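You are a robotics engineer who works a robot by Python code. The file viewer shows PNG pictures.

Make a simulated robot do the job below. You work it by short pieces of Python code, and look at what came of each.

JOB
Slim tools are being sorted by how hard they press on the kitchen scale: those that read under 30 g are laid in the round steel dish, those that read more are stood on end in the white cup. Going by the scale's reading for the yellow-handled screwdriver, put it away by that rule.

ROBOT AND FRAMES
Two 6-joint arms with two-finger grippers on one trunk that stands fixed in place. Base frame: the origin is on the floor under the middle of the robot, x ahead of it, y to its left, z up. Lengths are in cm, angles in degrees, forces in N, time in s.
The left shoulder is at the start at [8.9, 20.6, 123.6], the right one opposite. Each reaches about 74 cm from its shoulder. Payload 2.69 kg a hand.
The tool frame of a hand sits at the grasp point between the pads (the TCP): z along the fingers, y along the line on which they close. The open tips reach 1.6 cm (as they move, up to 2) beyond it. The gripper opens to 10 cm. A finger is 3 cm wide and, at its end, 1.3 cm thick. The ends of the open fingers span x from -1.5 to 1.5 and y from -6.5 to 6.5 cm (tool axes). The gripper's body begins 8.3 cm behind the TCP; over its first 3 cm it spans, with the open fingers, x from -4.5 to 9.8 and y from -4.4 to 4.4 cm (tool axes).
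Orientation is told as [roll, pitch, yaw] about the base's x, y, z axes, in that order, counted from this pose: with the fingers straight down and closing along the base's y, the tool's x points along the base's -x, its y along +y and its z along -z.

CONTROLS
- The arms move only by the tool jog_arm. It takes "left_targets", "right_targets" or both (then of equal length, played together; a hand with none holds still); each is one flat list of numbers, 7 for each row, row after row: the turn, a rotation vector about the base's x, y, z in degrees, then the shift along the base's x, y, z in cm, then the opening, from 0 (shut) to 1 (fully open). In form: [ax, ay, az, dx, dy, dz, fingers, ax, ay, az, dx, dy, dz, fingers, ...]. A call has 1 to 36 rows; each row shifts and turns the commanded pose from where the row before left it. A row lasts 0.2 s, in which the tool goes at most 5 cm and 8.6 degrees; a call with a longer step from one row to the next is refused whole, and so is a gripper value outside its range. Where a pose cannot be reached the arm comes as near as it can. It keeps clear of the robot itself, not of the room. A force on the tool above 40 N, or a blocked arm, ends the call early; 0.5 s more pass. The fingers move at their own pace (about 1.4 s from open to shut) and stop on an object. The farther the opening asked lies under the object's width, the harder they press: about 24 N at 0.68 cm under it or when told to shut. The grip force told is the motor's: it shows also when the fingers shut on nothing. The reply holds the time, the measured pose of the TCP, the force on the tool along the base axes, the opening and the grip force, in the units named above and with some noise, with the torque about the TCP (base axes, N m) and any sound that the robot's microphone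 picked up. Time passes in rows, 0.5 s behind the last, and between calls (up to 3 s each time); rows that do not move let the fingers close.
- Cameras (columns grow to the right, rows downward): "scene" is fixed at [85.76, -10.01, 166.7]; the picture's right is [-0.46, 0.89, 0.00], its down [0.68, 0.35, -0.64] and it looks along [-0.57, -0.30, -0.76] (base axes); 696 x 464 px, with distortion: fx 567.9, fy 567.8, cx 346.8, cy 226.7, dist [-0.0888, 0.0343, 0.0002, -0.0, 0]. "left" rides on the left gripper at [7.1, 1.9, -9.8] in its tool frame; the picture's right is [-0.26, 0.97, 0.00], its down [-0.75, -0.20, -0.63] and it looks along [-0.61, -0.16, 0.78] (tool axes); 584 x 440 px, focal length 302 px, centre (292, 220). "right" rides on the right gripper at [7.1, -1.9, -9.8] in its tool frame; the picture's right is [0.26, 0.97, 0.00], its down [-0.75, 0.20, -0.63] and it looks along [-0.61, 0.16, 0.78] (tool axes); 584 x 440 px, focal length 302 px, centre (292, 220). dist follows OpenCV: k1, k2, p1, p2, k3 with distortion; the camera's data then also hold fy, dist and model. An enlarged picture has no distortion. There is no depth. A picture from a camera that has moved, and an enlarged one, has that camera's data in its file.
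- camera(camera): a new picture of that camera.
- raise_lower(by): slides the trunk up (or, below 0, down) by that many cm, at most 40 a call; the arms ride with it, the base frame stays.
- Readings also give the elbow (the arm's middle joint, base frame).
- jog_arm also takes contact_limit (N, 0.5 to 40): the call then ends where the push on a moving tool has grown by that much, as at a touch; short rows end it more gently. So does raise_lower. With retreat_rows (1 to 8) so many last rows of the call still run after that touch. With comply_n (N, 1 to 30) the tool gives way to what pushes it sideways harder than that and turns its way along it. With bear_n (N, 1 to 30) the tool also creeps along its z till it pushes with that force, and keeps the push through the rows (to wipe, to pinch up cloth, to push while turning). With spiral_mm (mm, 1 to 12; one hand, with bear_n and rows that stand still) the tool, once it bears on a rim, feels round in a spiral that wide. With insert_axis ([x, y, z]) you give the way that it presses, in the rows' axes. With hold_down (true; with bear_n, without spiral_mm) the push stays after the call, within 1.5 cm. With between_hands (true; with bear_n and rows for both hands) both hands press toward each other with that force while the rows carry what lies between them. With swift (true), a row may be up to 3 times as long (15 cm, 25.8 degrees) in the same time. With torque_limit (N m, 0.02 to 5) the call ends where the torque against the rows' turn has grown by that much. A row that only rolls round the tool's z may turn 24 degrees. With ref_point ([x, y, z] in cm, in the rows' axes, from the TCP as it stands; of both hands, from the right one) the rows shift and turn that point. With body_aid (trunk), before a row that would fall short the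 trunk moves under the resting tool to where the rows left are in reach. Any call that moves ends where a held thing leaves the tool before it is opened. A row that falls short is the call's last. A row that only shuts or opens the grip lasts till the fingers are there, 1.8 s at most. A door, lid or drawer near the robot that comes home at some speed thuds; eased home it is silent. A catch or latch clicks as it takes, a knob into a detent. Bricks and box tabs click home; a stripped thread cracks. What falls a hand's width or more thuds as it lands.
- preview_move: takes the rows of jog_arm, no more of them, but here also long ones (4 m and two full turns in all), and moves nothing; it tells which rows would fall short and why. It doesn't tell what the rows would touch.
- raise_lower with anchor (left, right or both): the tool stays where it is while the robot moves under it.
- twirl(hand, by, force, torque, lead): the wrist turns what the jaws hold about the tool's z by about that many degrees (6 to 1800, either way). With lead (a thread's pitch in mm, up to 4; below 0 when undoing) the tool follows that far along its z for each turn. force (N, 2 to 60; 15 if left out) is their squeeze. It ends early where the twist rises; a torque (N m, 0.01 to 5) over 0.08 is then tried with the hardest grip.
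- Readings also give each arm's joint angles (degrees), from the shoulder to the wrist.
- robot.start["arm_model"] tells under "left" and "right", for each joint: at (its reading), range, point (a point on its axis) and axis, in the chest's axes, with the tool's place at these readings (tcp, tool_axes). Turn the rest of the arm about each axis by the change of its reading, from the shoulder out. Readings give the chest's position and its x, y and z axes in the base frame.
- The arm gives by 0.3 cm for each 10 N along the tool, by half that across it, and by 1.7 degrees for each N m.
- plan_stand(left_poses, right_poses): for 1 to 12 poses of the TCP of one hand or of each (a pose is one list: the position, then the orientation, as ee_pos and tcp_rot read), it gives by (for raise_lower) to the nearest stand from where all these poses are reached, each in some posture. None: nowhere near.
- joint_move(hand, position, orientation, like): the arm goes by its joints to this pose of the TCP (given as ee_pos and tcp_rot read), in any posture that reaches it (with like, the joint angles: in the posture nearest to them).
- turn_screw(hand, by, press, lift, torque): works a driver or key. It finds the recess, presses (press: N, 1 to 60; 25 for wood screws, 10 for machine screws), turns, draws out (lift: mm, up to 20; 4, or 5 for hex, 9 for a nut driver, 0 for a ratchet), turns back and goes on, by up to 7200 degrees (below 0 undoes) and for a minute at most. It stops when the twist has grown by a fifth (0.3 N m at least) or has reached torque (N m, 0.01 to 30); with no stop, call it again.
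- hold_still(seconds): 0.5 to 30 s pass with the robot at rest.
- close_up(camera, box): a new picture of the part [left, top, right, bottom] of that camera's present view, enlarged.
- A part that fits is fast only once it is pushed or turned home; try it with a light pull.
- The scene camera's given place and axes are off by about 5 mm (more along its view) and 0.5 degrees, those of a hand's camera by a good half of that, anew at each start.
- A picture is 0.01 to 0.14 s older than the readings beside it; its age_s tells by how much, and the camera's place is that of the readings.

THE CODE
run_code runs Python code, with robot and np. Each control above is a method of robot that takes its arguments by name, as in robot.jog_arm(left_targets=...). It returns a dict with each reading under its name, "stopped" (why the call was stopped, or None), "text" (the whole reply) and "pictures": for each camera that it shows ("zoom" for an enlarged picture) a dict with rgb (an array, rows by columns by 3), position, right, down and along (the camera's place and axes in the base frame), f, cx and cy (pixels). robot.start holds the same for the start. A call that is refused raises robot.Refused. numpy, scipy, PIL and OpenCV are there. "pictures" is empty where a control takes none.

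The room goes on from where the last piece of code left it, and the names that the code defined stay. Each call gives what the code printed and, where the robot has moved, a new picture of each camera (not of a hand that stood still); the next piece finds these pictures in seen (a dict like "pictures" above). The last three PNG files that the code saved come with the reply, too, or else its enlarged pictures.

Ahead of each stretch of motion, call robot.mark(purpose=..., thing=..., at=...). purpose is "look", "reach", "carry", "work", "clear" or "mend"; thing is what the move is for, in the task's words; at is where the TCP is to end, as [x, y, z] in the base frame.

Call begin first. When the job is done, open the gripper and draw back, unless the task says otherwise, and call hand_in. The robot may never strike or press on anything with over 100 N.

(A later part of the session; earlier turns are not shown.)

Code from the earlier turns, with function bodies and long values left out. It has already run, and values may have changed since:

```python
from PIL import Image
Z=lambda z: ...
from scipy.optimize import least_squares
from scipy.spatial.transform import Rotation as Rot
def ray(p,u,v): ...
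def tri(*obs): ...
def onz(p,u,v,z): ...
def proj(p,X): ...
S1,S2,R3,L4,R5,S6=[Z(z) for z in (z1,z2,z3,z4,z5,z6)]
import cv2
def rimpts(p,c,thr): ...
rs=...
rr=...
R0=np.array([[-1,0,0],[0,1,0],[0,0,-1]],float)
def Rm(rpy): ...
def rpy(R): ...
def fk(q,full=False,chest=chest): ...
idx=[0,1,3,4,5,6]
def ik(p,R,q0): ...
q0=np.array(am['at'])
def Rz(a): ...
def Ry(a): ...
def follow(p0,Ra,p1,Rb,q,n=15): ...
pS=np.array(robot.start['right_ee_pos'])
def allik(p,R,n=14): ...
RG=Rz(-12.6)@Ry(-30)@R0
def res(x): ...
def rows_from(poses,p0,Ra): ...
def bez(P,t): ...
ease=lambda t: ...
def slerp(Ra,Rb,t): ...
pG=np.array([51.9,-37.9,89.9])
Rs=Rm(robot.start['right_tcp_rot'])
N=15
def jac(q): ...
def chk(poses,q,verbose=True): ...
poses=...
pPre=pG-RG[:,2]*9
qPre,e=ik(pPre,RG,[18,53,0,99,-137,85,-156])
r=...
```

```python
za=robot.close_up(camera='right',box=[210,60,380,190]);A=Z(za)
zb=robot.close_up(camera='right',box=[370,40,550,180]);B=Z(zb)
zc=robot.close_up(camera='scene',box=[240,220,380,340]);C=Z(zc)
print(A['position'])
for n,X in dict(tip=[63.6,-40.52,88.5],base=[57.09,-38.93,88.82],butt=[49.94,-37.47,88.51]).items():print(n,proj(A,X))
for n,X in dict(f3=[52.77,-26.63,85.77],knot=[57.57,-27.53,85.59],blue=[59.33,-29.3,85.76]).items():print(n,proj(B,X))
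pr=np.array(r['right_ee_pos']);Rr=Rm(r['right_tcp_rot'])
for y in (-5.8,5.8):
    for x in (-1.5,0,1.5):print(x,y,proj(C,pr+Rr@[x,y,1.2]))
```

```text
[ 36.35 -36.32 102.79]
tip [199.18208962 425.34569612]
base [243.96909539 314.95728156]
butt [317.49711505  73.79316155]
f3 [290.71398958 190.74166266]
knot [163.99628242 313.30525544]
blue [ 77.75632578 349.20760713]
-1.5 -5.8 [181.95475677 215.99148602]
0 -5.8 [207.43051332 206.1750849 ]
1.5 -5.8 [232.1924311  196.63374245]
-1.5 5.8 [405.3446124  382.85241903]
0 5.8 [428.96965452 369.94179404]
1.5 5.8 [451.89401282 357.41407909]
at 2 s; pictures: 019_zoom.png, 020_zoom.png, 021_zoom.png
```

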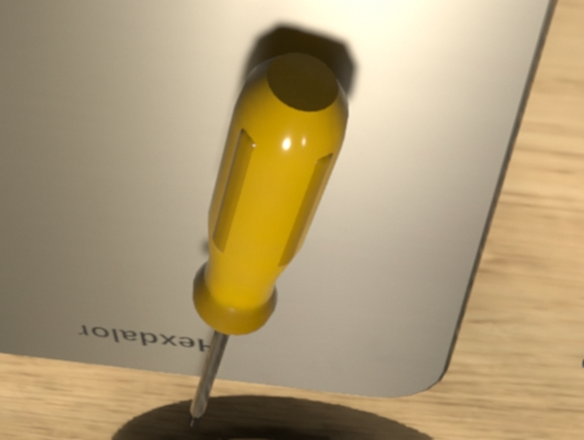

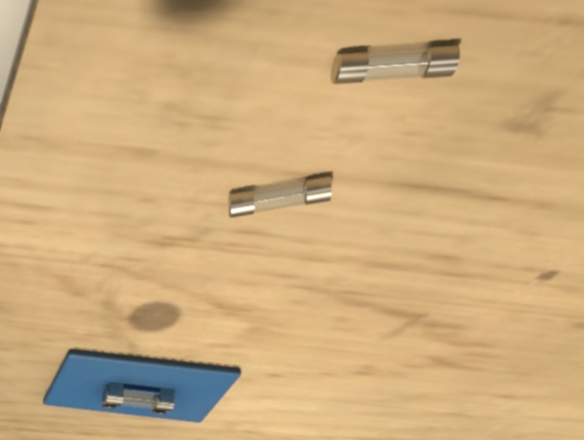

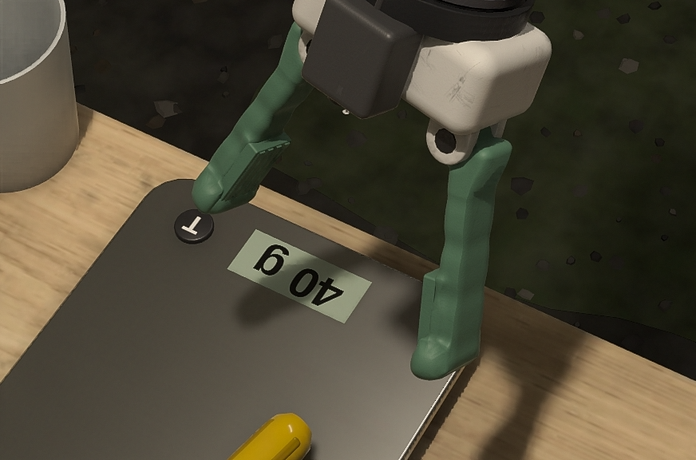

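```python
obs={
'tip':[('s',S6,151,408),('r',R3,231,380),('l',L4,244,388),('r',A,192,425)],
'butt':[('s',S6,486,80),('r',R3,296,233),('l',L4,34,61),('r',A,302,83)],
'base':[('s',S6,323,242),('l',L4,152,242)],
'f3':[('s',S1,553,337),('r',R3,467,276),('l',L4,402,29),('r',B,281,195)],
'f2':[('s',S1,585,292),('r',R3,485,237),('r',B,396,63)],
'knot':[('s',S1,501,400),('r',R3,440,324),('l',L4,460,154),('r',B,154,316)],
'b1':[('s',S1,460,411),('r',R3,410,339),('l',L4,444,208),('r',B,68,353)],
'b2':[('s',S1,535,449),('r',R3,479,349),('l',L4,554,178),('r',B,241,373)],
'b3':[('s',S1,436,451),('r',R3,404,366),('l',L4,482,265),('r',B,44,403)],
'd1':[('s',S1,466,111),('r',R3,289,104)],
'd2':[('s',S1,449,138),('r',R3,285,141)],
}
def corr(p,e):
    M=np.array([p['right'],p['down'],p['along']]).T
    M2=M@Rot.from_rotvec(e[3:],degrees=True).as_matrix()
    q=dict(p);q['position']=np.array(p['position'])+M@e[:3];q['right'],q['down'],q['along']=M2.T
    return q
names=list(obs);ci={'s':0,'r':1,'l':2}
sig=np.array([[.4,.4,.7,.4,.4,.4],[.2,.2,.3,.25,.25,.25],[.2,.2,.3,.25,.25,.25]])
def res(x):
    E=x[:18].reshape(3,6);X=x[18:].reshape(-1,3);out=list((E/sig).ravel())
    for n,P in zip(names,X):
        for c,p,u,v in obs[n]:
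            out+=list((proj(corr(p,E[ci[c]]),P)-[u,v])/(3 if n in('butt','base') and c!='r' else 1.5))
    return out
x0=np.r_[np.zeros(18),np.concatenate([tri(*[o[1:] for o in obs[n]])[0] for n in names])]
s=least_squares(res,x0);E=s.x[:18].reshape(3,6);P=dict(zip(names,s.x[18:].reshape(-1,3)))
print(E.round(2),np.std(s.fun))
for n in names:print(n,P[n].round(2))
ax=P['tip']-P['butt'];print(np.linalg.norm(ax),np.degrees(np.arctan2(ax[1],ax[0])))
dist=(P['butt']+ax/14*1.2-np.array(A['position']))@np.array(A['along']);print('dia',114*dist/A['f'])
def res2(x):
    c=x[:3];r=x[3];out=[]
    for p,pts in ((corr(S2,E[0]),rs),(corr(R5,E[1]),rr)):
        for u,v in pts:
            o,d=ray(p,u,v);q=o+d*(c[2]-o[2])/d[2];out.append(np.linalg.norm(q[:2]-c[:2])-r)
    return out
s2=least_squares(res2,[41,-58,94,4]);print('rim',s2.x,np.std(s2.fun))
```

```text
[[-0.05  0.   -0.25  0.08 -0.22 -0.32]
 [ 0.08 -0.05 -0.21 -0.14 -0.16  0.04]
 [-0.09  0.01 -0.11 -0.03 -0.17  0.06]] 0.374364137982562
tip [ 63.66 -40.76  88.51]
butt [ 49.97 -37.68  88.6 ]
base [ 56.86 -39.32  88.35]
f3 [ 52.73 -26.77  85.89]
f2 [ 49.24 -26.37  85.92]
knot [ 57.58 -27.71  85.67]
b1 [ 59.36 -29.49  85.88]
b2 [ 59.32 -24.57  85.9 ]
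b3 [ 62.05 -29.46  85.92]
d1 [ 41.99 -38.95  87.44]
d2 [ 44.37 -38.92  87.49]
14.032182461134472 -12.669017635487089
dia 2.122322154438967
rim [ 41.91111634 -58.58220919  94.18942889   3.67698845] 0.06547992442671291
at 2 s; pictures: none, as the robot has not moved
```

```python
pG=np.array([52.02,-38.15,90.0])
N=9
poses=[(pPre+(pG-pPre)*ease(t),RG,float(max(0.42,1-0.58*t*1.8))) for t in np.arange(1,N+1)/N]
rowsB=rows_from(poses,pPre,RG)
pv=robot.preview_move(right_targets=rowsB);print(pv['text'])
if 'fall short' not in pv['text']:
    robot.mark(purpose='reach',thing='yellow-handled screwdriver',at=[float(x) for x in pG])
    r=robot.jog_arm(right_targets=rowsB)
def show(r):print('\n'.join(l for l in r['text'].split('\n') if not l.startswith(('left','chest axes','trunk'))),'\nstopped',r['stopped'])
show(r)
zc=robot.close_up(camera='scene',box=[220,270,350,400])
```

```text
rows 9 max turn 0.0 max shift 1.49
every row is in reach
clock: 4.2
right_ee_pos: [52.07, -38.16, 90.06]
right_tcp_rot: [0.0, -29.7, -12.5]
right_force: [0.2, -0.7, 1.0]
right_wrist_torque: [0.02, 0.01, 0.0]
right_opening: 4.2
right_grip_force: 0.0
right_joint angles: [20.3, 45.2, 0.0, 86.0, -142.7, 77.9, -164.5]
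right_elbow: [18.98, -40.68, 103.77]
right joints allow a turn about the tool's z of: [330.0, 0.0]
chest position: [0.01, -0.09, 121.69] 
stopped None
at 4 s; pictures: scene, right, 024_zoom.png
```

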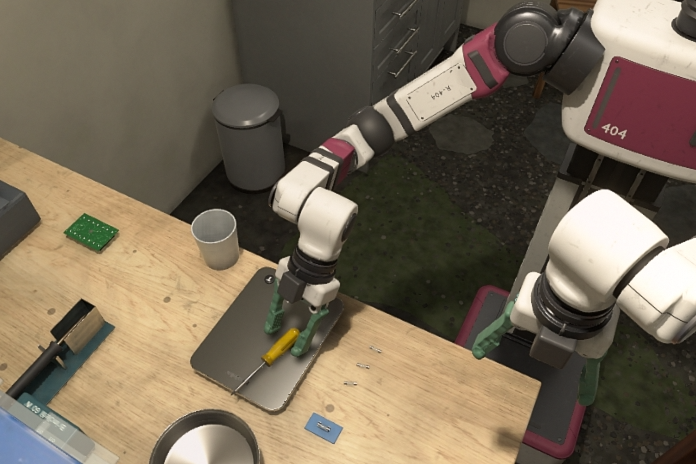

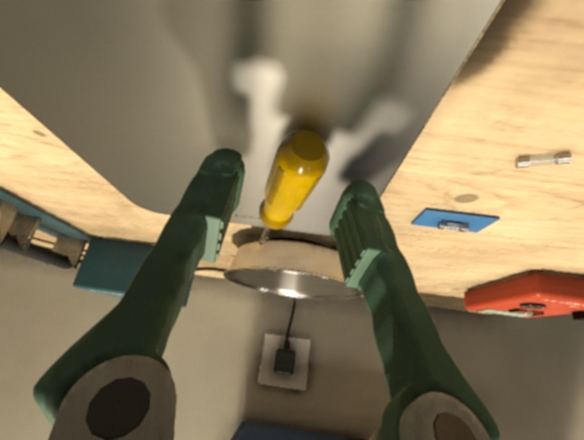

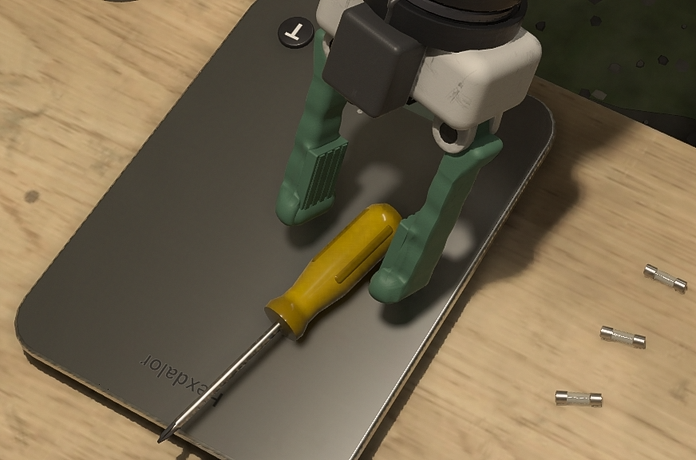

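```python
zd=robot.close_up(camera='right',box=[180,90,420,270]);D=corr(Z(zd),E[1])
ze=robot.close_up(camera='scene',box=[250,295,330,373]);F=corr(Z(ze),E[0])
pr=np.array(r['right_ee_pos']);Rr=Rm(r['right_tcp_rot'])
def overlay(p,lines,name,k=2):
    im=cv2.resize(np.ascontiguousarray(p['rgb']).astype(np.uint8),None,fx=k,fy=k,interpolation=cv2.INTER_CUBIC)
    for L,c in lines:
        uv=(proj(p,np.array(L))*k).round().astype(np.int32);cv2.polylines(im,[uv.reshape(-1,1,2)],False,c,1,cv2.LINE_AA)
    Image.fromarray(im).save(name)
lines=[]
for y in (-2.1,2.1):
    lines.append(([pr+Rr@[x,y,z] for x,z in ((-1.5,-2),(-1.5,1.6),(1.5,1.6),(1.5,-2))],(255,0,0)))
    lines.append(([pr+Rr@[x,y,0] for x in (-1.5,1.5)],(255,255,255)))
    lines.append(([P['butt']+Rr@[0,y,0],P['butt']+ax*.35+Rr@[0,y,0]],(0,255,255)))
lines.append(([P['butt'],P['tip']],(0,0,255)))
overlay(D,lines,'o1.png');overlay(F,lines,'o2.png')
```

```text
at 4 s; pictures: o1.png, o2.png
```

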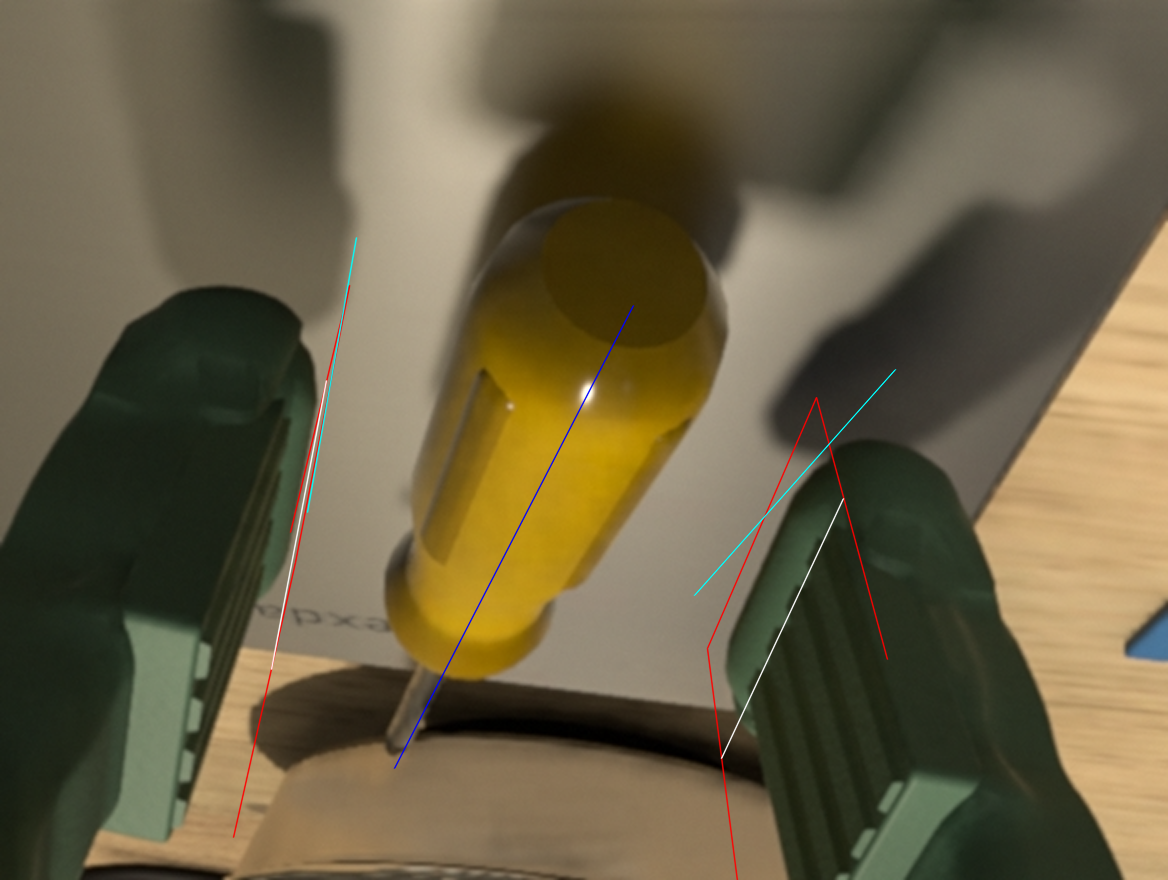

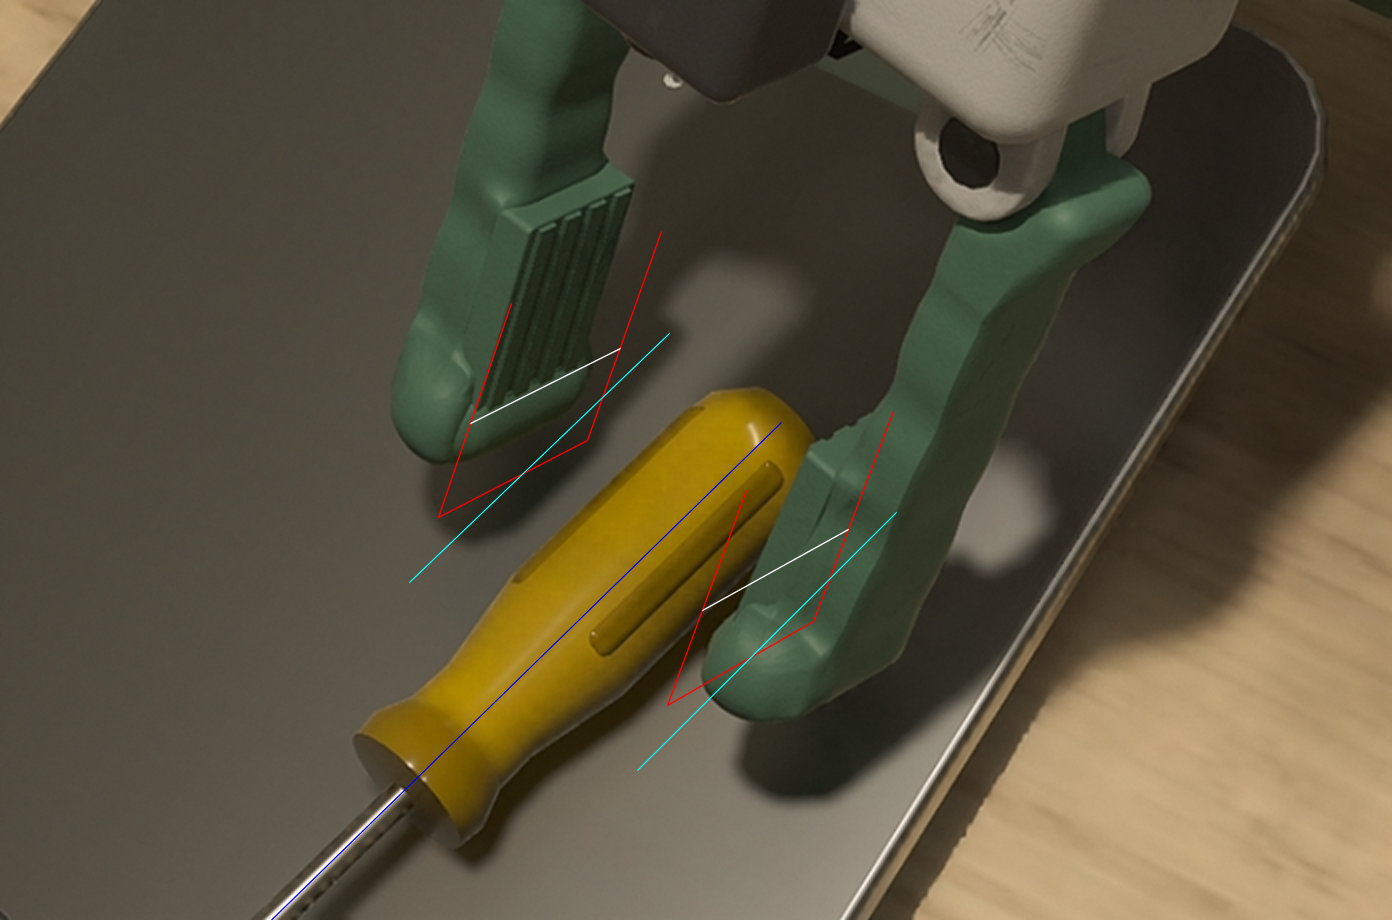

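```python
obs['butt'].append(('r',Z(zd),312.5,136.5))
s=least_squares(res,s.x);E=s.x[:18].reshape(3,6);P=dict(zip(names,s.x[18:].reshape(-1,3)))
print(E.round(2),np.std(s.fun))
for n in names:print(n,P[n].round(2))
D=corr(Z(zd),E[1]);F=corr(Z(ze),E[0])
def intool(p,u,v,y):
    o,d=ray(p,u,v);o=Rr.T@(o-pr);d=Rr.T@d
    return (o+d*(y-o[1])/d[1]).round(2)
def intoolx(p,u,v,x):
    o,d=ray(p,u,v);o=Rr.T@(o-pr);d=Rr.T@d
    return (o+d*(x-o[0])/d[0]).round(2)
print('px/cm',2*F['f']/((pr-F['position'])@F['along']))
for x in (-.8,-1.0):print('tip spheres',intoolx(F,220,205,x),intoolx(F,381,331,x))
print('pad top corners',tri((F,317,91),(D,100,314)),)
print(Rr.T@(tri((F,317,91),(D,100,314))[0]-pr),Rr.T@(tri((F,264,116),(D,83,420))[0]-pr))
print('rib ends',Rr.T@(tri((F,285,185),(D,143,208))[0]-pr))
print('butt in tool',Rr.T@(P['butt']-pr))
```

```text
[[-0.04 -0.07 -0.74  0.08 -0.32 -0.53]
 [-0.05 -0.03 -0.39  0.14 -0.08 -0.3 ]
 [-0.01 -0.08 -0.18  0.01 -0.09 -0.04]] 0.6230770909900758
tip [ 63.78 -40.9   88.27]
butt [ 50.03 -37.89  88.25]
base [ 56.91 -39.48  88.06]
f3 [ 52.7  -26.8   85.61]
f2 [ 49.14 -26.41  85.66]
knot [ 57.59 -27.74  85.37]
b1 [ 59.4  -29.54  85.59]
b2 [ 59.33 -24.57  85.6 ]
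b3 [ 62.11 -29.5   85.62]
d1 [ 41.96 -39.15  87.23]
d2 [ 44.35 -39.11  87.27]
px/cm 75.8628382184187
tip spheres [-0.8  -3.17  0.98] [-0.8   2.72  0.83]
tip spheres [-1.   -3.05  0.8 ] [-1.    2.83  0.65]
pad top corners (array([ 49.36, -40.27,  91.79]), [0.04, 0.04])
[ 1.04435568 -2.64653593 -2.5873285 ] [-1.05608898 -2.65939038 -2.56351689]
rib ends [ 0.85018464 -2.4998669   0.45907689]
butt in tool [ 2.68137278 -0.18072199  0.55573741]
at 4 s; pictures: none, as the robot has not moved
```

```python
pG2=np.array([52.33,-38.35,89.2])
robot.mark(purpose='reach',thing='yellow-handled screwdriver',at=[float(x) for x in pG2])
d=pG2-pG
wz=np.array([.2,.22,.18,.14,.1,.08,.08]);wx=np.array([.35,.4,.25,0,0,0,0])
rowsC=[]
for a,b in zip(wx,wz):rowsC+=[0,0,0,float(d[0]*a),float(d[1]*a),float(d[2]*b),0.36]
r=robot.jog_arm(right_targets=rowsC,contact_limit=2.5);show(r)
zd=robot.close_up(camera='right',box=[180,90,420,270]);ze=robot.close_up(camera='scene',box=[250,295,330,373])
```

```text
clock: 5.8
right_ee_pos: [52.41, -38.28, 89.17]
right_tcp_rot: [0.0, -29.7, -12.5]
right_force: [-0.4, 0.2, 0.1]
right_wrist_torque: [0.0, 0.0, 0.01]
right_opening: 3.61
right_grip_force: 0.1
right_joint angles: [20.2, 44.2, 0.0, 84.0, -143.4, 76.1, -165.6]
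right_elbow: [19.17, -40.66, 103.78]
right joints allow a turn about the tool's z of: [330.0, 0.0]
chest position: [-0.01, -0.08, 121.69] 
stopped None
at 6 s; pictures: scene, right, 029_zoom.png, 030_zoom.png
```

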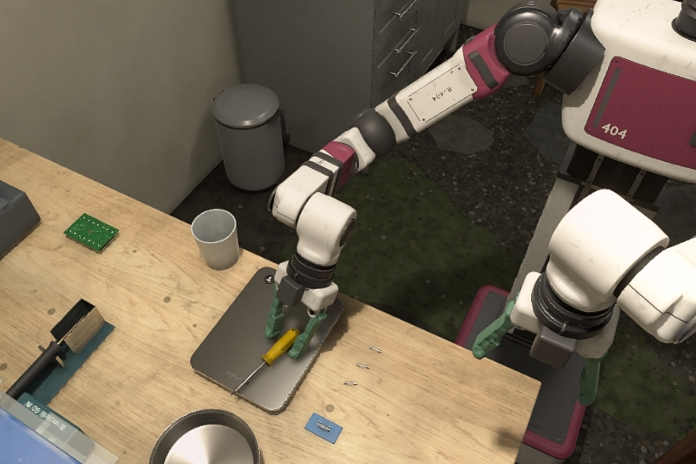

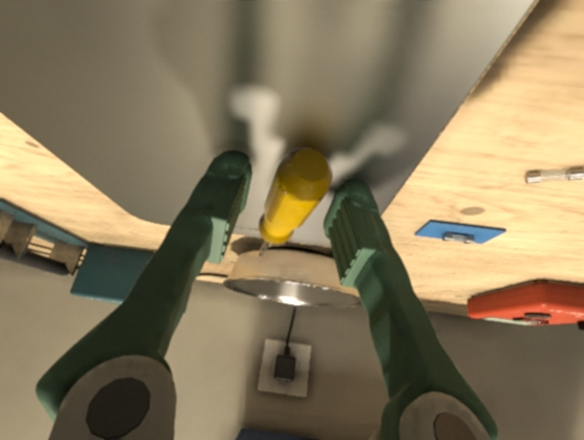

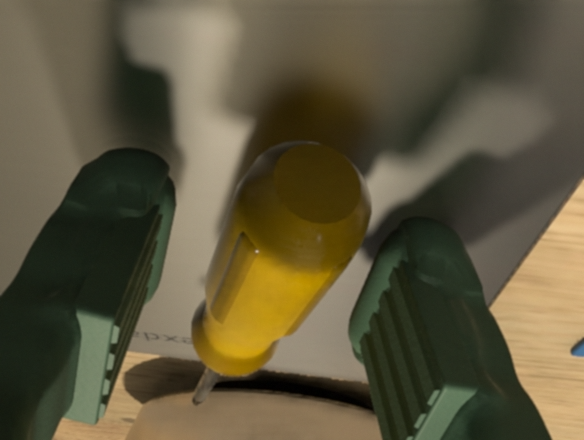

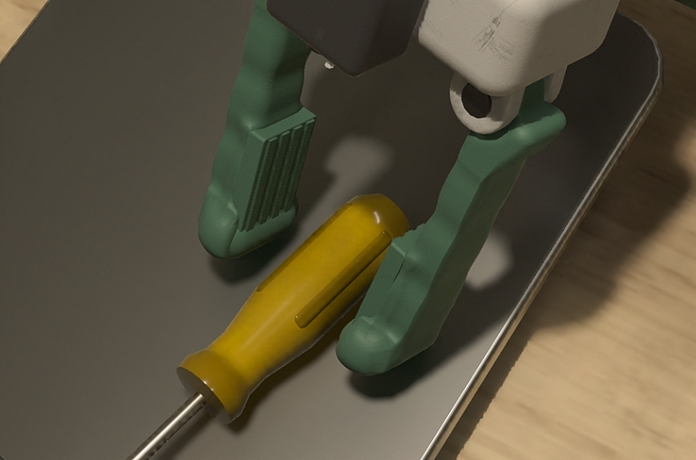

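```python
pr=np.array(r['right_ee_pos']);Rr=Rm(r['right_tcp_rot'])
D=corr(Z(zd),E[1])
print('butt',Rr.T@(P['butt']-pr),'tip',Rr.T@(P['tip']-pr),proj(D,P['butt']),intool(D,319,181,0))
robot.mark(purpose='reach',thing='yellow-handled screwdriver',at=[float(x) for x in pG2])
r=robot.jog_arm(right_targets=[0,0,0,0,0,0,0.0]);show(r)
zd=robot.close_up(camera='right',box=[180,90,420,270]);ze=robot.close_up(camera='scene',box=[220,295,330,400])
```

```text
butt [ 2.55130942 -0.13715594 -0.39467593] tip [-9.68758045 -0.09792983  6.56692293] [314.88229594 172.59332555] [ 2.34  0.   -0.21]
clock: 6.8
right_ee_pos: [52.44, -38.3, 89.13]
right_tcp_rot: [0.1, -29.7, -12.5]
right_force: [-0.5, 0.1, 0.2]
right_mean force: [-0.15, 0.17, 0.09]
right_wrist_torque: [-0.01, 0.01, -0.02]
right_opening: 2.16
right_grip_force: 23.8
right_joint angles: [20.2, 44.2, 0.0, 83.9, -143.4, 76.1, -165.7]
right_elbow: [19.17, -40.66, 103.78]
right joints allow a turn about the tool's z of: [330.0, 0.0]
chest position: [0.0, -0.09, 121.69] 
stopped None
at 7 s; pictures: scene, right, 033_zoom.png, 034_zoom.png
```

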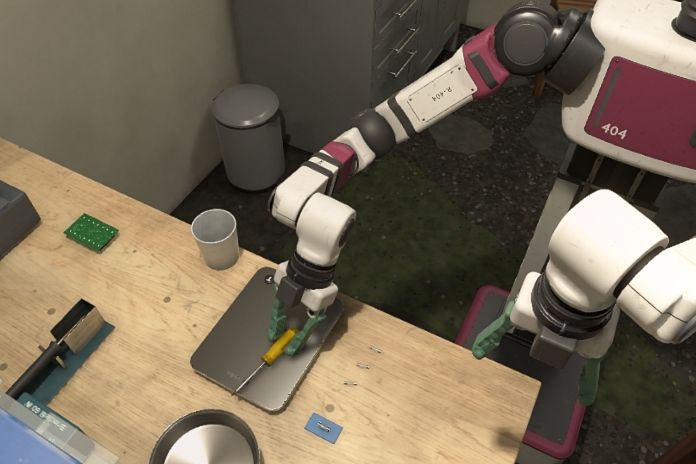

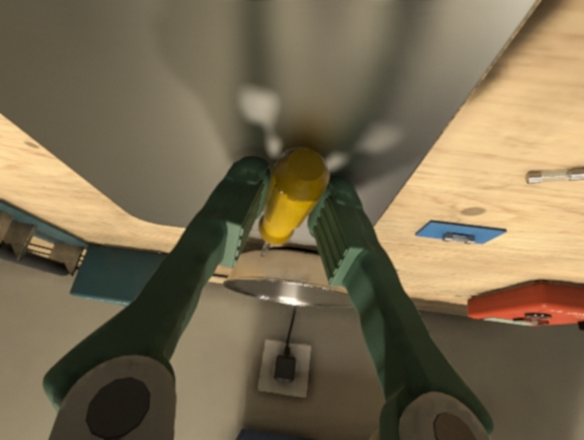

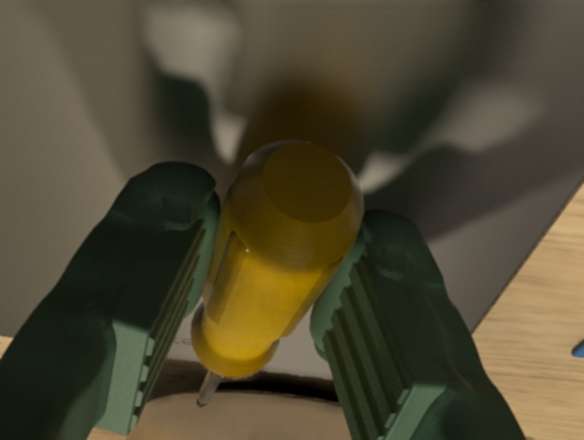

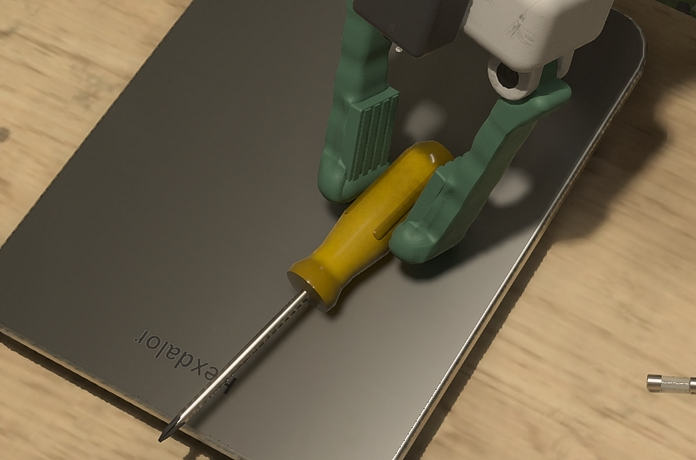

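```python
s2=least_squares(res2,[41,-58,94,4]);print('rim',s2.x,np.std(s2.fun))
cup=np.array([41.9,-58.7]);
tipT=np.array([-9.75,0,6.7]);buttT=np.array([2.45,0,-0.3])
RC=Rz(-148)@Ry(46)@R0
tipUp=np.r_[cup,96.8];pUp=tipUp-RC@tipT;print('pUp',pUp,'axis',RC@(tipT-buttT)/14.06)
qn=np.array(r['right_joint angles'])
N=32
def prof(t,a=0.3):
    t=np.clip(t,0,1);v=1/(1-a)
    return v*t*t/(2*a) if t<a else (1-v*(1-t)**2/(2*a) if t>1-a else v*(t-a/2))
poses=[(bez([pG2,pG2+[-1,0,14],pUp+[6,9,1],pUp],prof(t,.2)),slerp(RG,RC,prof((t-0.1)/0.9,.25)),0.0) for t in np.arange(1,N+1)/N]
q=qn
for p,R,g in poses:
    q,e=ik(p,R,q);pts=fk(q,True)[2]
    print(p.round(1),'tip',(p+R@tipT).round(1),'cam',(p+R@[9.8,0,-8.3]).round(),q.round(),round(e,2),round(np.linalg.det(jac(q)),2))
rowsD=rows_from(poses,pG2,RG)
print(robot.preview_move(right_targets=rowsD+[0,0,0,0,0,-4,0]*3)['text'])
chk([(pUp-[0,0,k],RC,0) for k in (3,6,9,11,12)],q)
```

```text
rim [ 42.01215966 -58.88229193  94.10606105   3.70058337] 0.07021656046302713
pUp [ 43.55652835 -57.66488621 108.46777414] axis [-0.20745533 -0.12963248 -0.97002519]
[ 52.3 -38.4  89.3] tip [ 63.8 -40.9  88.4] cam [ 40. -36.  92.] [  20.   44.    0.   84. -143.   76. -166.] 0.0 0.81
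[ 52.3 -38.4  89.7] tip [ 63.8 -40.9  88.8] cam [ 40. -36.  92.] [  20.   45.    0.   85. -143.   76. -165.] 0.0 0.81
[ 52.2 -38.4  90.3] tip [ 63.8 -40.9  89.4] cam [ 40. -36.  93.] [  21.   45.    0.   85. -142.   77. -165.] 0.0 0.81
[ 52.2 -38.4  91.2] tip [ 63.7 -41.   90.3] cam [ 40. -36.  93.] [  21.   46.    0.   86. -142.   79. -164.] 0.0 0.8
[ 52.1 -38.5  92.3] tip [ 63.5 -41.3  91.3] cam [ 40. -36.  95.] [  22.   48.    0.   87. -140.   80. -162.] 0.0 0.79
[ 52.  -38.7  93.5] tip [ 63.3 -41.8  92.4] cam [ 40. -35.  96.] [  23.   49.    0.   87. -138.   82. -160.] 0.0 0.79
[ 51.8 -39.   94.9] tip [ 63.  -42.5  93.6] cam [ 40. -35.  98.] [  24.   51.    0.   87. -136.   83. -157.] 0.0 0.78
[ 51.7 -39.4  96.3] tip [ 62.7 -43.4  94.7] cam [ 40. -35.  99.] [  25.   53.    0.   87. -133.   85. -153.] 0.0 0.77
[ 51.5 -39.8  97.5] tip [ 62.2 -44.5  95.6] cam [ 40. -35. 101.] [  26.   55.    0.   86. -129.   86. -149.] 0.0 0.77
[ 51.3 -40.3  98.7] tip [ 61.6 -45.7  96.4] cam [ 40. -35. 102.] [  27.   57.    0.   84. -126.   87. -145.] 0.0 0.76
[ 51.1 -40.9  99.9] tip [ 60.9 -46.9  97. ] cam [ 41. -35. 104.] [  28.   59.    0.   82. -122.   88. -140.] 0.0 0.75
[ 50.9 -41.5 100.9] tip [ 60.  -48.2  97.4] cam [ 41. -35. 106.] [  29.   61.    0.   80. -119.   88. -136.] 0.0 0.75
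[ 50.6 -42.2 101.9] tip [ 59.1 -49.4  97.8] cam [ 42. -35. 107.] [  29.   63.    0.   77. -115.   89. -132.] 0.0 0.74
[ 50.4 -43.  102.8] tip [ 58.1 -50.5  98.1] cam [ 42. -36. 109.] [  30.   65.    0.   75. -112.   89. -128.] 0.0 0.72
[ 50.1 -43.8 103.7] tip [ 57.1 -51.6  98.2] cam [ 42. -36. 111.] [  30.   66.    0.   72. -108.   89. -124.] 0.0 0.71
[ 49.8 -44.6 104.5] tip [ 56.  -52.6  98.3] cam [ 43. -37. 112.] [  30.   68.    0.   69. -105.   89. -120.] 0.0 0.69
[ 49.5 -45.5 105.2] tip [ 54.9 -53.6  98.4] cam [ 43. -38. 113.] [  30.   70.    0.   66. -101.   88. -117.] 0.0 0.67
[ 49.2 -46.4 105.8] tip [ 53.8 -54.4  98.4] cam [ 44. -39. 115.] [  30.   71.    0.   64.  -98.   88. -113.] 0.0 0.65
[ 48.8 -47.4 106.4] tip [ 52.6 -55.2  98.3] cam [ 44. -40. 116.] [  29.   72.    0.   61.  -95.   88. -110.] 0.0 0.62
[ 48.4 -48.4 106.9] tip [ 51.4 -55.8  98.2] cam [ 45. -41. 117.] [  29.   74.    0.   58.  -91.   88. -107.] 0.0 0.6
[ 48.  -49.4 107.3] tip [ 50.2 -56.4  98.1] cam [ 45. -43. 118.] [  28.   75.    0.   55.  -88.   87. -104.] 0.0 0.57
[ 47.5 -50.4 107.7] tip [ 49.  -56.9  97.9] cam [ 45. -44. 119.] [  27.   76.    0.   52.  -85.   87. -100.] 0.0 0.54
[ 47.  -51.5 108. ] tip [ 47.9 -57.3  97.8] cam [ 45. -46. 120.] [ 26.  77.   0.  50. -82.  87. -97.] 0.0 0.51
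[ 46.5 -52.5 108.3] tip [ 46.7 -57.6  97.6] cam [ 46. -48. 120.] [ 25.  77.   0.  47. -78.  86. -94.] 0.0 0.49
[ 46.  -53.6 108.4] tip [ 45.6 -57.9  97.4] cam [ 45. -50. 121.] [ 24.  78.   0.  45. -75.  86. -91.] 0.0 0.46
[ 45.4 -54.7 108.5] tip [ 44.6 -58.1  97.2] cam [ 45. -52. 121.] [ 22.  79.   0.  42. -72.  86. -88.] 0.0 0.43
[ 44.9 -55.6 108.6] tip [ 43.8 -58.3  97.1] cam [ 45. -53. 121.] [ 21.  79.   0.  40. -70.  85. -86.] 0.0 0.41
[ 44.4 -56.3 108.6] tip [ 43.1 -58.5  97. ] cam [ 45. -55. 121.] [ 20.  80.   0.  38. -68.  85. -84.] 0.0 0.39
[ 44.  -56.9 108.5] tip [ 42.6 -58.6  96.9] cam [ 45. -56. 121.] [ 20.  80.   0.  37. -66.  85. -83.] 0.0 0.37
[ 43.8 -57.3 108.5] tip [ 42.2 -58.7  96.9] cam [ 44. -57. 121.] [ 19.  80.   0.  36. -65.  85. -82.] 0.0 0.36
[ 43.6 -57.6 108.5] tip [ 42.  -58.7  96.8] cam [ 44. -57. 121.] [ 19.  80.   0.  36. -64.  85. -81.] 0.0 0.36
[ 43.6 -57.7 108.5] tip [ 41.9 -58.7  96.8] cam [ 44. -57. 121.] [ 18.  80.   0.  36. -64.  85. -81.] 0.0 0.36
rows 32 max turn 6.72 max shift 1.43
every row is in reach
[ 43.6 -57.7 105.5] [ 17.  77.   0.  35. -64.  83. -83.] 0.0 0.386
[ 43.6 -57.7 102.5] [ 16.  74.   0.  33. -65.  81. -86.] 0.0 0.407
[ 43.6 -57.7  99.5] [ 16.  71.   0.  30. -66.  80. -90.] 0.0 0.412
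[ 43.6 -57.7  97.5] [ 17.  69.   0.  27. -68.  79. -93.] 0.0 0.399
[ 43.6 -57.7  96.5] [ 18.  67.   0.  25. -68.  79. -95.] 0.0 0.386
at 7 s; pictures: scene
```

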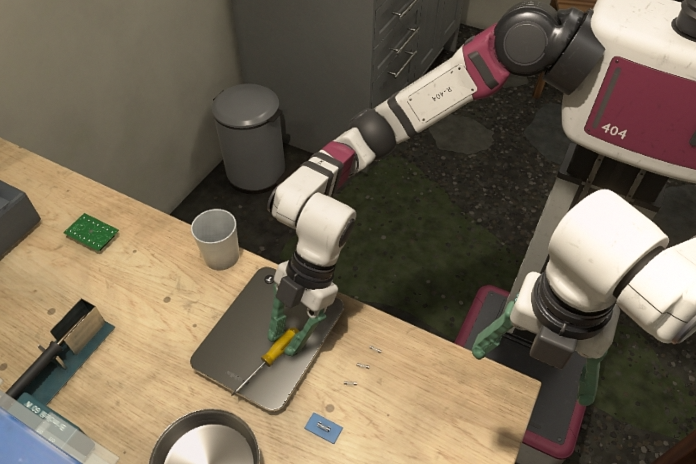

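```python
N=28
poses=[(bez([pG2,pG2+[-1,0,14],pUp+[6,9,1],pUp],prof(t,.2)),slerp(RG,RC,prof((t-0.1)/0.9,.25)),0.0) for t in np.arange(1,N+1)/N]
rowsD=rows_from(poses,pG2,RG)
robot.mark(purpose='carry',thing='yellow-handled screwdriver',at=[float(x) for x in pUp-[0,0,11]])
r=robot.jog_arm(right_targets=rowsD);show(r)
zf=robot.close_up(camera='right',box=[150,120,420,340]);zg=robot.close_up(camera='scene',box=[150,150,330,320])
```

```text
rows 28 max turn 7.68 max shift 1.61
clock: 12.9
right_ee_pos: [43.63, -57.71, 108.44]
right_tcp_rot: [0.3, 46.0, -147.7]
right_force: [0.3, 0.6, -0.3]
right_wrist_torque: [0.0, -0.03, 0.0]
right_opening: 2.16
right_grip_force: 23.4
right_joint angles: [18.8, 80.0, 0.0, 35.4, -64.5, 85.0, -80.9]
right_elbow: [14.43, -49.21, 118.04]
right joints allow a turn about the tool's z of: [250.0, -90.0]
chest position: [0.0, -0.1, 121.69] 
stopped None
at 13 s; pictures: scene, right, 039_zoom.png, 040_zoom.png
```

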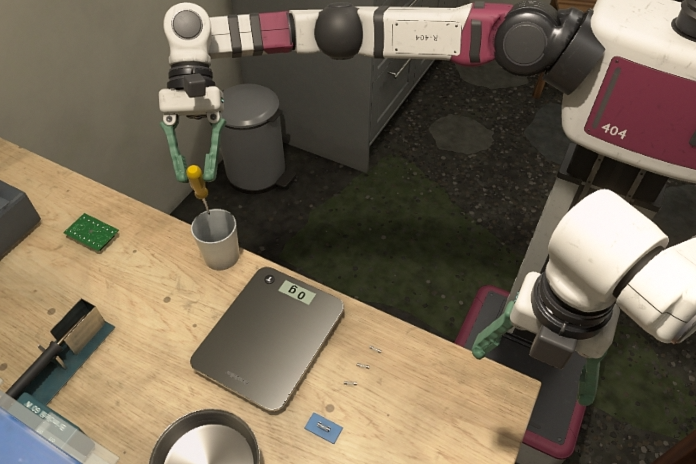

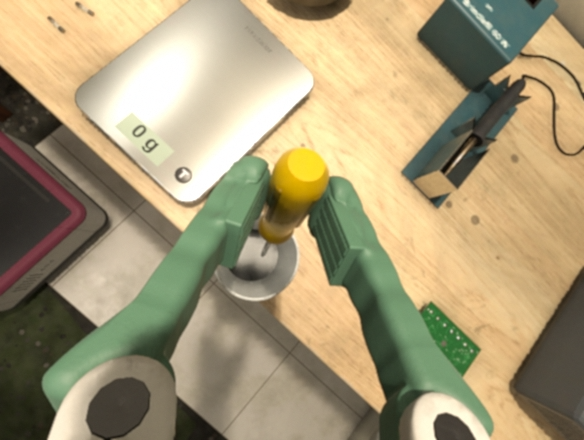

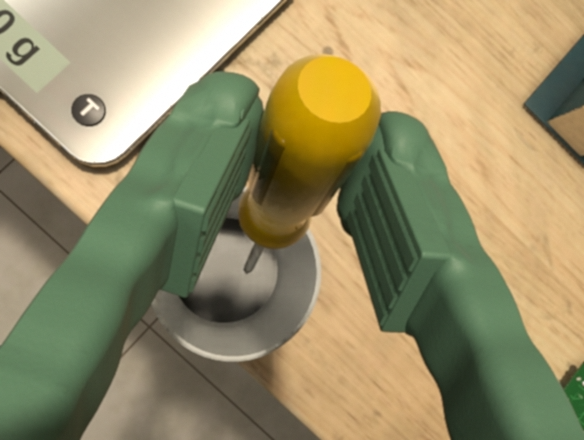

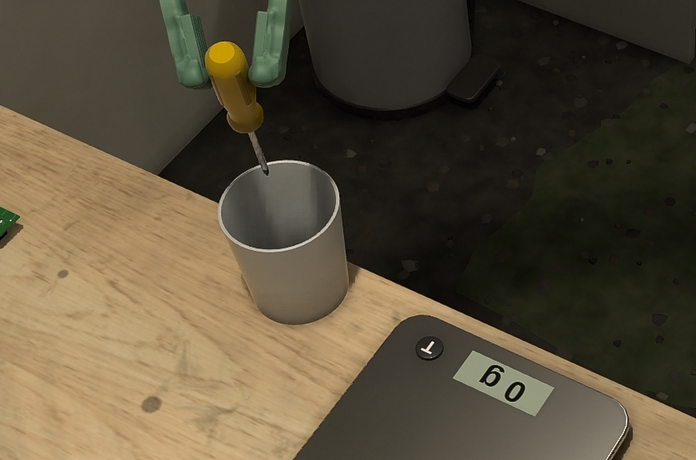

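```python
pr=np.array(r['right_ee_pos']);Rr=Rm(r['right_tcp_rot'])
Fh,Gs=Z(zf),Z(zg)
rh=[(308,237),(317,258),(318,280),(312,305),(297,329),(275,347),(250,357),(225,359),(200,352),(178,338),(162,320),(154,303)]
obs['tip2']=[('s',Gs,268,176),('r',Fh,246,273)]
obs['butt2']=[('s',Gs,223,53),('r',Fh,334,89)]
obs['T']=[('s',Gs,429,348),('r',Fh,88,110),('s',S2,577,406)]
names=list(obs)
def resB(x):
    out=res(x[:-4]);E=x[:18].reshape(3,6);c=x[-4:-1];rad=x[-1]
    for p,pts in ((corr(S2,E[0]),rs),(corr(R5,E[1]),rr),(corr(Fh,E[1]),rh)):
        for u,v in pts:
            o,d=ray(p,u,v);q=o+d*(c[2]-o[2])/d[2];out.append((np.linalg.norm(q[:2]-c[:2])-rad)/0.12)
    return out
x0=np.r_[np.zeros(18),np.concatenate([tri(*[o[1:] for o in obs[n]])[0] for n in names]),[41.9,-58.7,94.1,3.7]]
s=least_squares(resB,x0);E=s.x[:18].reshape(3,6);P=dict(zip(names,s.x[18:-4].reshape(-1,3)));rim=s.x[-4:]
print(E.round(2),np.std(s.fun),'rim',rim)
for n in names:print(n,P[n].round(2))
print('tool',Rr.T@(P['tip2']-pr),Rr.T@(P['butt2']-pr),np.linalg.norm(P['tip2']-P['butt2']))
Fc=corr(Fh,E[1])
for uv in [(278,262),(272,295),(250,316),(222,322),(195,314)]:
    q=onz(Fc,*uv,85.9);print(q,np.linalg.norm(q[:2]-rim[:2]))
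```

```text
[[ 0.01 -0.1  -0.82  0.08 -0.27 -0.66]
 [ 0.09 -0.12 -0.45  0.13 -0.03 -0.25]
 [ 0.06 -0.16 -0.22  0.09 -0.02 -0.02]] 0.5774234584794554 rim [ 41.90198718 -58.79447228  93.99912801   3.69718603]
tip [ 63.7  -40.76  88.18]
butt [ 49.93 -37.75  88.18]
base [ 56.82 -39.36  87.97]
f3 [ 52.59 -26.65  85.55]
f2 [ 49.04 -26.27  85.62]
knot [ 57.49 -27.59  85.32]
b1 [ 59.3  -29.39  85.52]
b2 [ 59.22 -24.42  85.55]
b3 [ 62.01 -29.35  85.56]
d1 [ 41.84 -39.02  87.16]
d2 [ 44.23 -38.98  87.2 ]
tip2 [ 42.02 -58.91  96.81]
butt2 [ 44.7  -56.78 110.59]
T [ 43.07 -47.47  87.47]
tool [-9.75755863  0.12362616  6.64110777] [ 2.52248208 -0.21268792 -0.49093727] 14.204878514795519
[ 44.31 -60.68  85.9 ] 3.0583885498573364
[ 42.7  -61.71  85.9 ] 3.022767995023604
[ 40.99 -61.59  85.9 ] 2.9405264595122236
[ 39.7  -60.64  85.9 ] 2.873102872654347
[ 39.02 -59.22  85.9 ] 2.9132325611523227
at 13 s; pictures: none, as the robot has not moved
```

```python
pIn=pUp+np.array([0.12,0.25,-10.1])
robot.mark(purpose='carry',thing='yellow-handled screwdriver',at=[float(x) for x in pIn-[0,0,1]])
N=8
poses=[(pUp+(pIn-pUp)*prof(t,.3),RC,0.0) for t in np.arange(1,N+1)/N]
r=robot.jog_arm(right_targets=rows_from(poses,pUp,RC));show(r)
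if r['stopped'] is None and np.linalg.norm(r['right_force'])<2.5:
    r=robot.jog_arm(right_targets=sum([[0,0,0,0,0,-d,0] for d in (.25,.2,.15,.12,.1,.1,.1,.08)],[]),contact_limit=1.5);show(r)
zf=robot.close_up(camera='right',box=[150,120,420,340]);zg=robot.close_up(camera='scene',box=[160,170,280,280])
```

```text
rows 8 max turn 0.0 max shift 1.8
clock: 14.9
right_ee_pos: [43.45, -57.31, 98.39]
right_tcp_rot: [0.3, 46.0, -147.7]
right_force: [0.7, 0.9, -0.4]
right_wrist_torque: [0.0, -0.01, 0.0]
right_opening: 2.16
right_grip_force: 23.7
right_joint angles: [15.0, 70.0, 0.0, 31.4, -65.9, 78.3, -90.7]
right_elbow: [14.8, -47.99, 113.09]
right joints allow a turn about the tool's z of: [260.0, -80.0]
chest position: [0.0, -0.1, 121.69] 
stopped None
clock: 17.3
right_ee_pos: [43.72, -57.45, 97.3]
right_tcp_rot: [0.4, 46.0, -147.6]
right_force: [0.0, 0.1, 2.4]
right_wrist_torque: [-0.01, -0.04, 0.02]
right_opening: 2.16
right_grip_force: 23.8
right_joint angles: [16.6, 68.5, 0.0, 28.4, -67.3, 78.4, -93.0]
right_elbow: [15.4, -47.59, 112.85]
right joints allow a turn about the tool's z of: [260.0, -80.0]
chest position: [-0.02, -0.07, 121.69]
stopped in row 8 (right hand): the force on the tool changed by as much as was asked; the commanded pose now lies on the row's line, as far along as the tool got 
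stopped stopped in row 8 (right hand): the force on the tool changed by as much as was asked; the commanded pose now lies on the row's line, as far along as the tool got
at 17 s; pictures: scene, right, 044_zoom.png, 045_zoom.png
```

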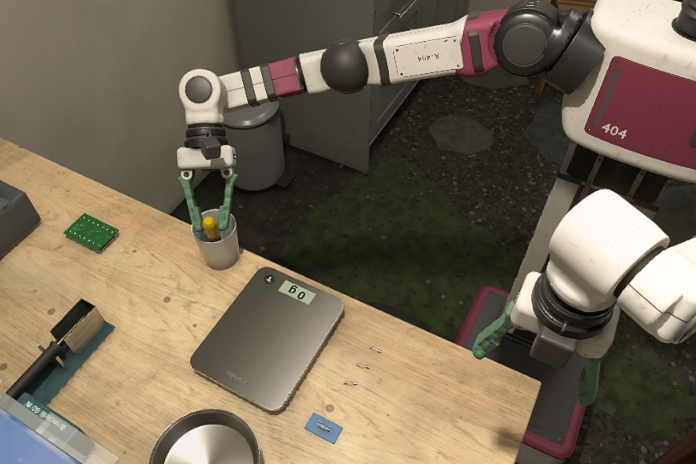

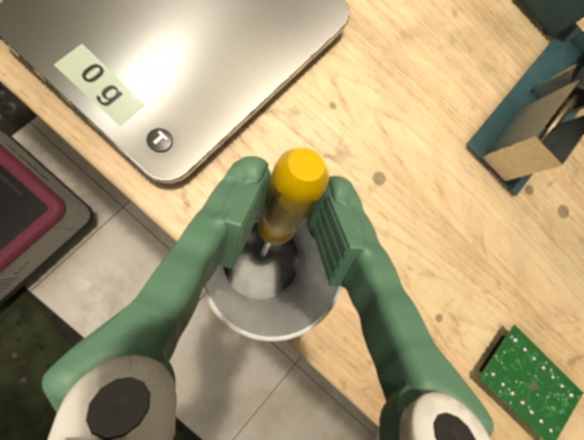

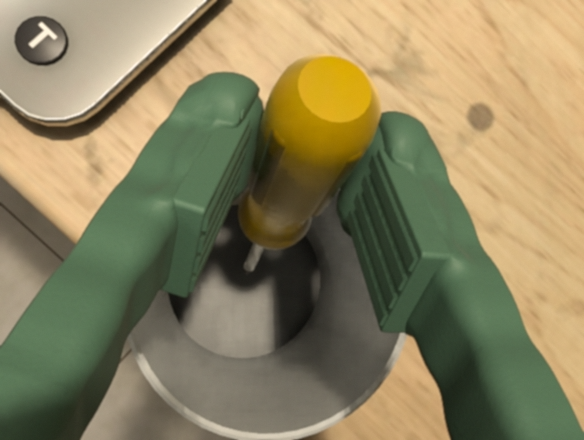

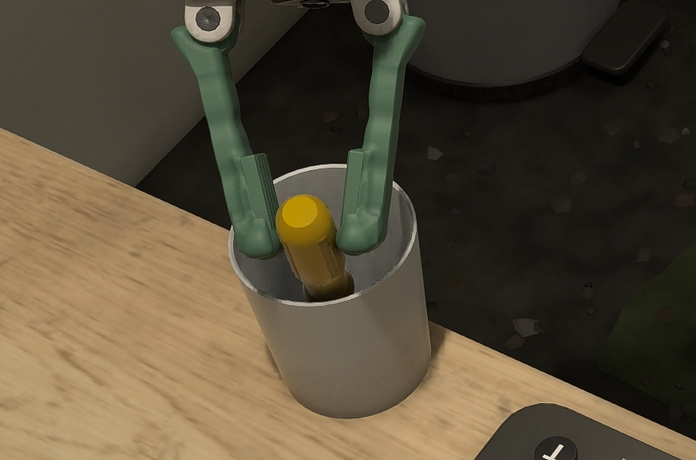

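```python
p0=np.array(r['right_ee_pos']);pOut=p0+np.array([-5,-2.0,12])
N=9
poses=[(p0,RC,g) for g in (0.2,0.25,0.3,0.36,0.44,0.5)]+[(p0+(pOut-p0)*prof(t,.35),RC,float(min(1,0.5+0.6*t))) for t in np.arange(1,N+1)/N]
rowsE=rows_from(poses,p0,RC)
pv=robot.preview_move(right_targets=rowsE);print(pv['text'])
if 'fall short' not in pv['text']:
    robot.mark(purpose='clear',thing='yellow-handled screwdriver',at=[float(x) for x in pOut])
    r=robot.jog_arm(right_targets=rowsE);show(r)
zf=robot.close_up(camera='right',box=[170,100,400,290]);zg=robot.close_up(camera='scene',box=[160,190,280,290])
```

```text
rows 15 max turn 0.0 max shift 2.25
every row is in reach
clock: 21.0
right_ee_pos: [38.65, -59.53, 109.37]
right_tcp_rot: [-0.2, 46.1, -148.3]
right_force: [1.0, 1.0, 0.0]
right_wrist_torque: [0.01, 0.02, 0.01]
right_opening: 9.96
right_grip_force: 0.0
right_joint angles: [2.1, 87.0, 0.0, 38.9, -47.6, 83.7, -85.3]
right_elbow: [10.46, -49.85, 120.09]
right joints allow a turn about the tool's z of: [250.0, -80.0]
chest position: [-0.01, -0.1, 121.69] 
stopped None
at 21 s; pictures: scene, right, 049_zoom.png, 050_zoom.png
```

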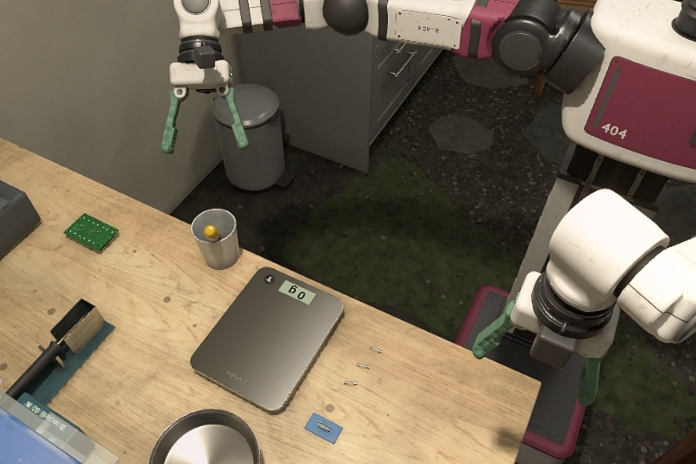

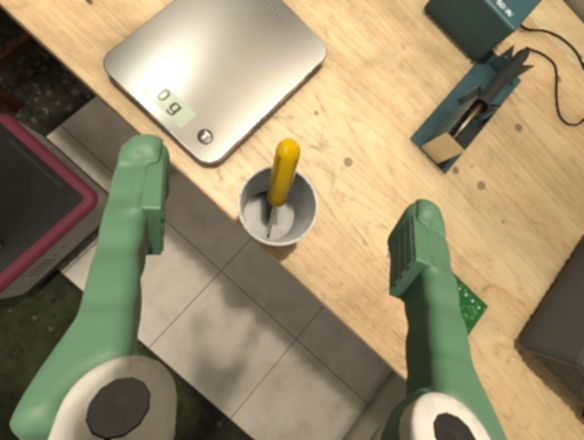

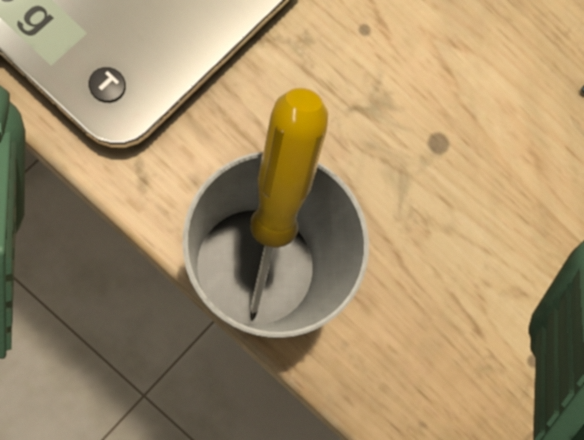

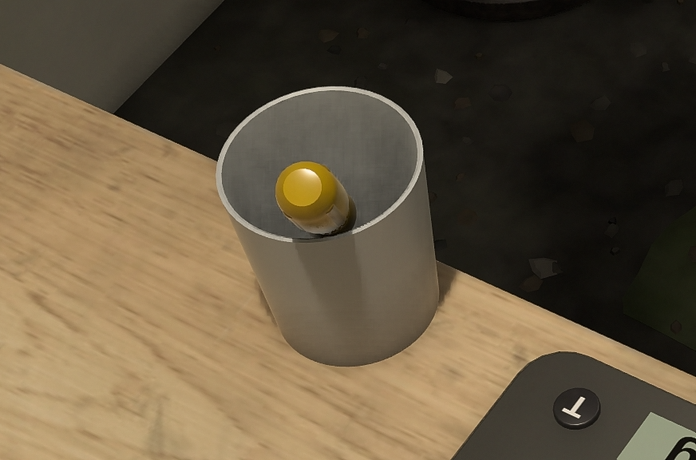

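```python
H=corr(Z(zf),E[1]);G=corr(Z(zg),E[0])
b=tri((H,301,100),(G,302,187));t=onz(H,252,320,85.7);v=b[0]-t
print(b,t,np.linalg.norm(v),'lean',np.degrees(np.arccos(v[2]/np.linalg.norm(v))))
zh=robot.close_up(camera='right',box=[170,100,400,290])
```

```text
(array([ 45.38, -56.14,  97.87]), [0.01, 0.01]) [ 39.73 -60.78  85.7 ] 14.197218037348026 lean 30.99522819348179
at 21 s; pictures: 052_zoom.png
```

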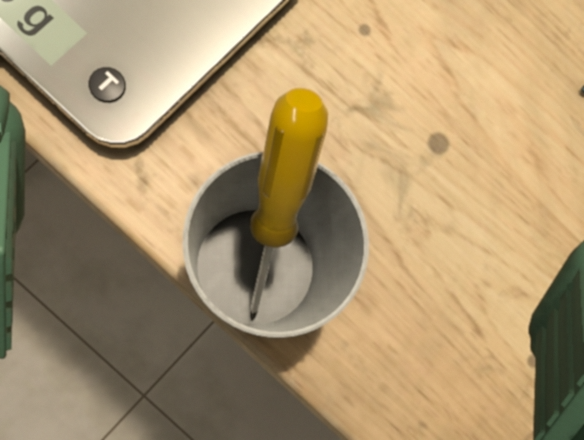

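Request:
hand_in()

```text
Handed in.
```

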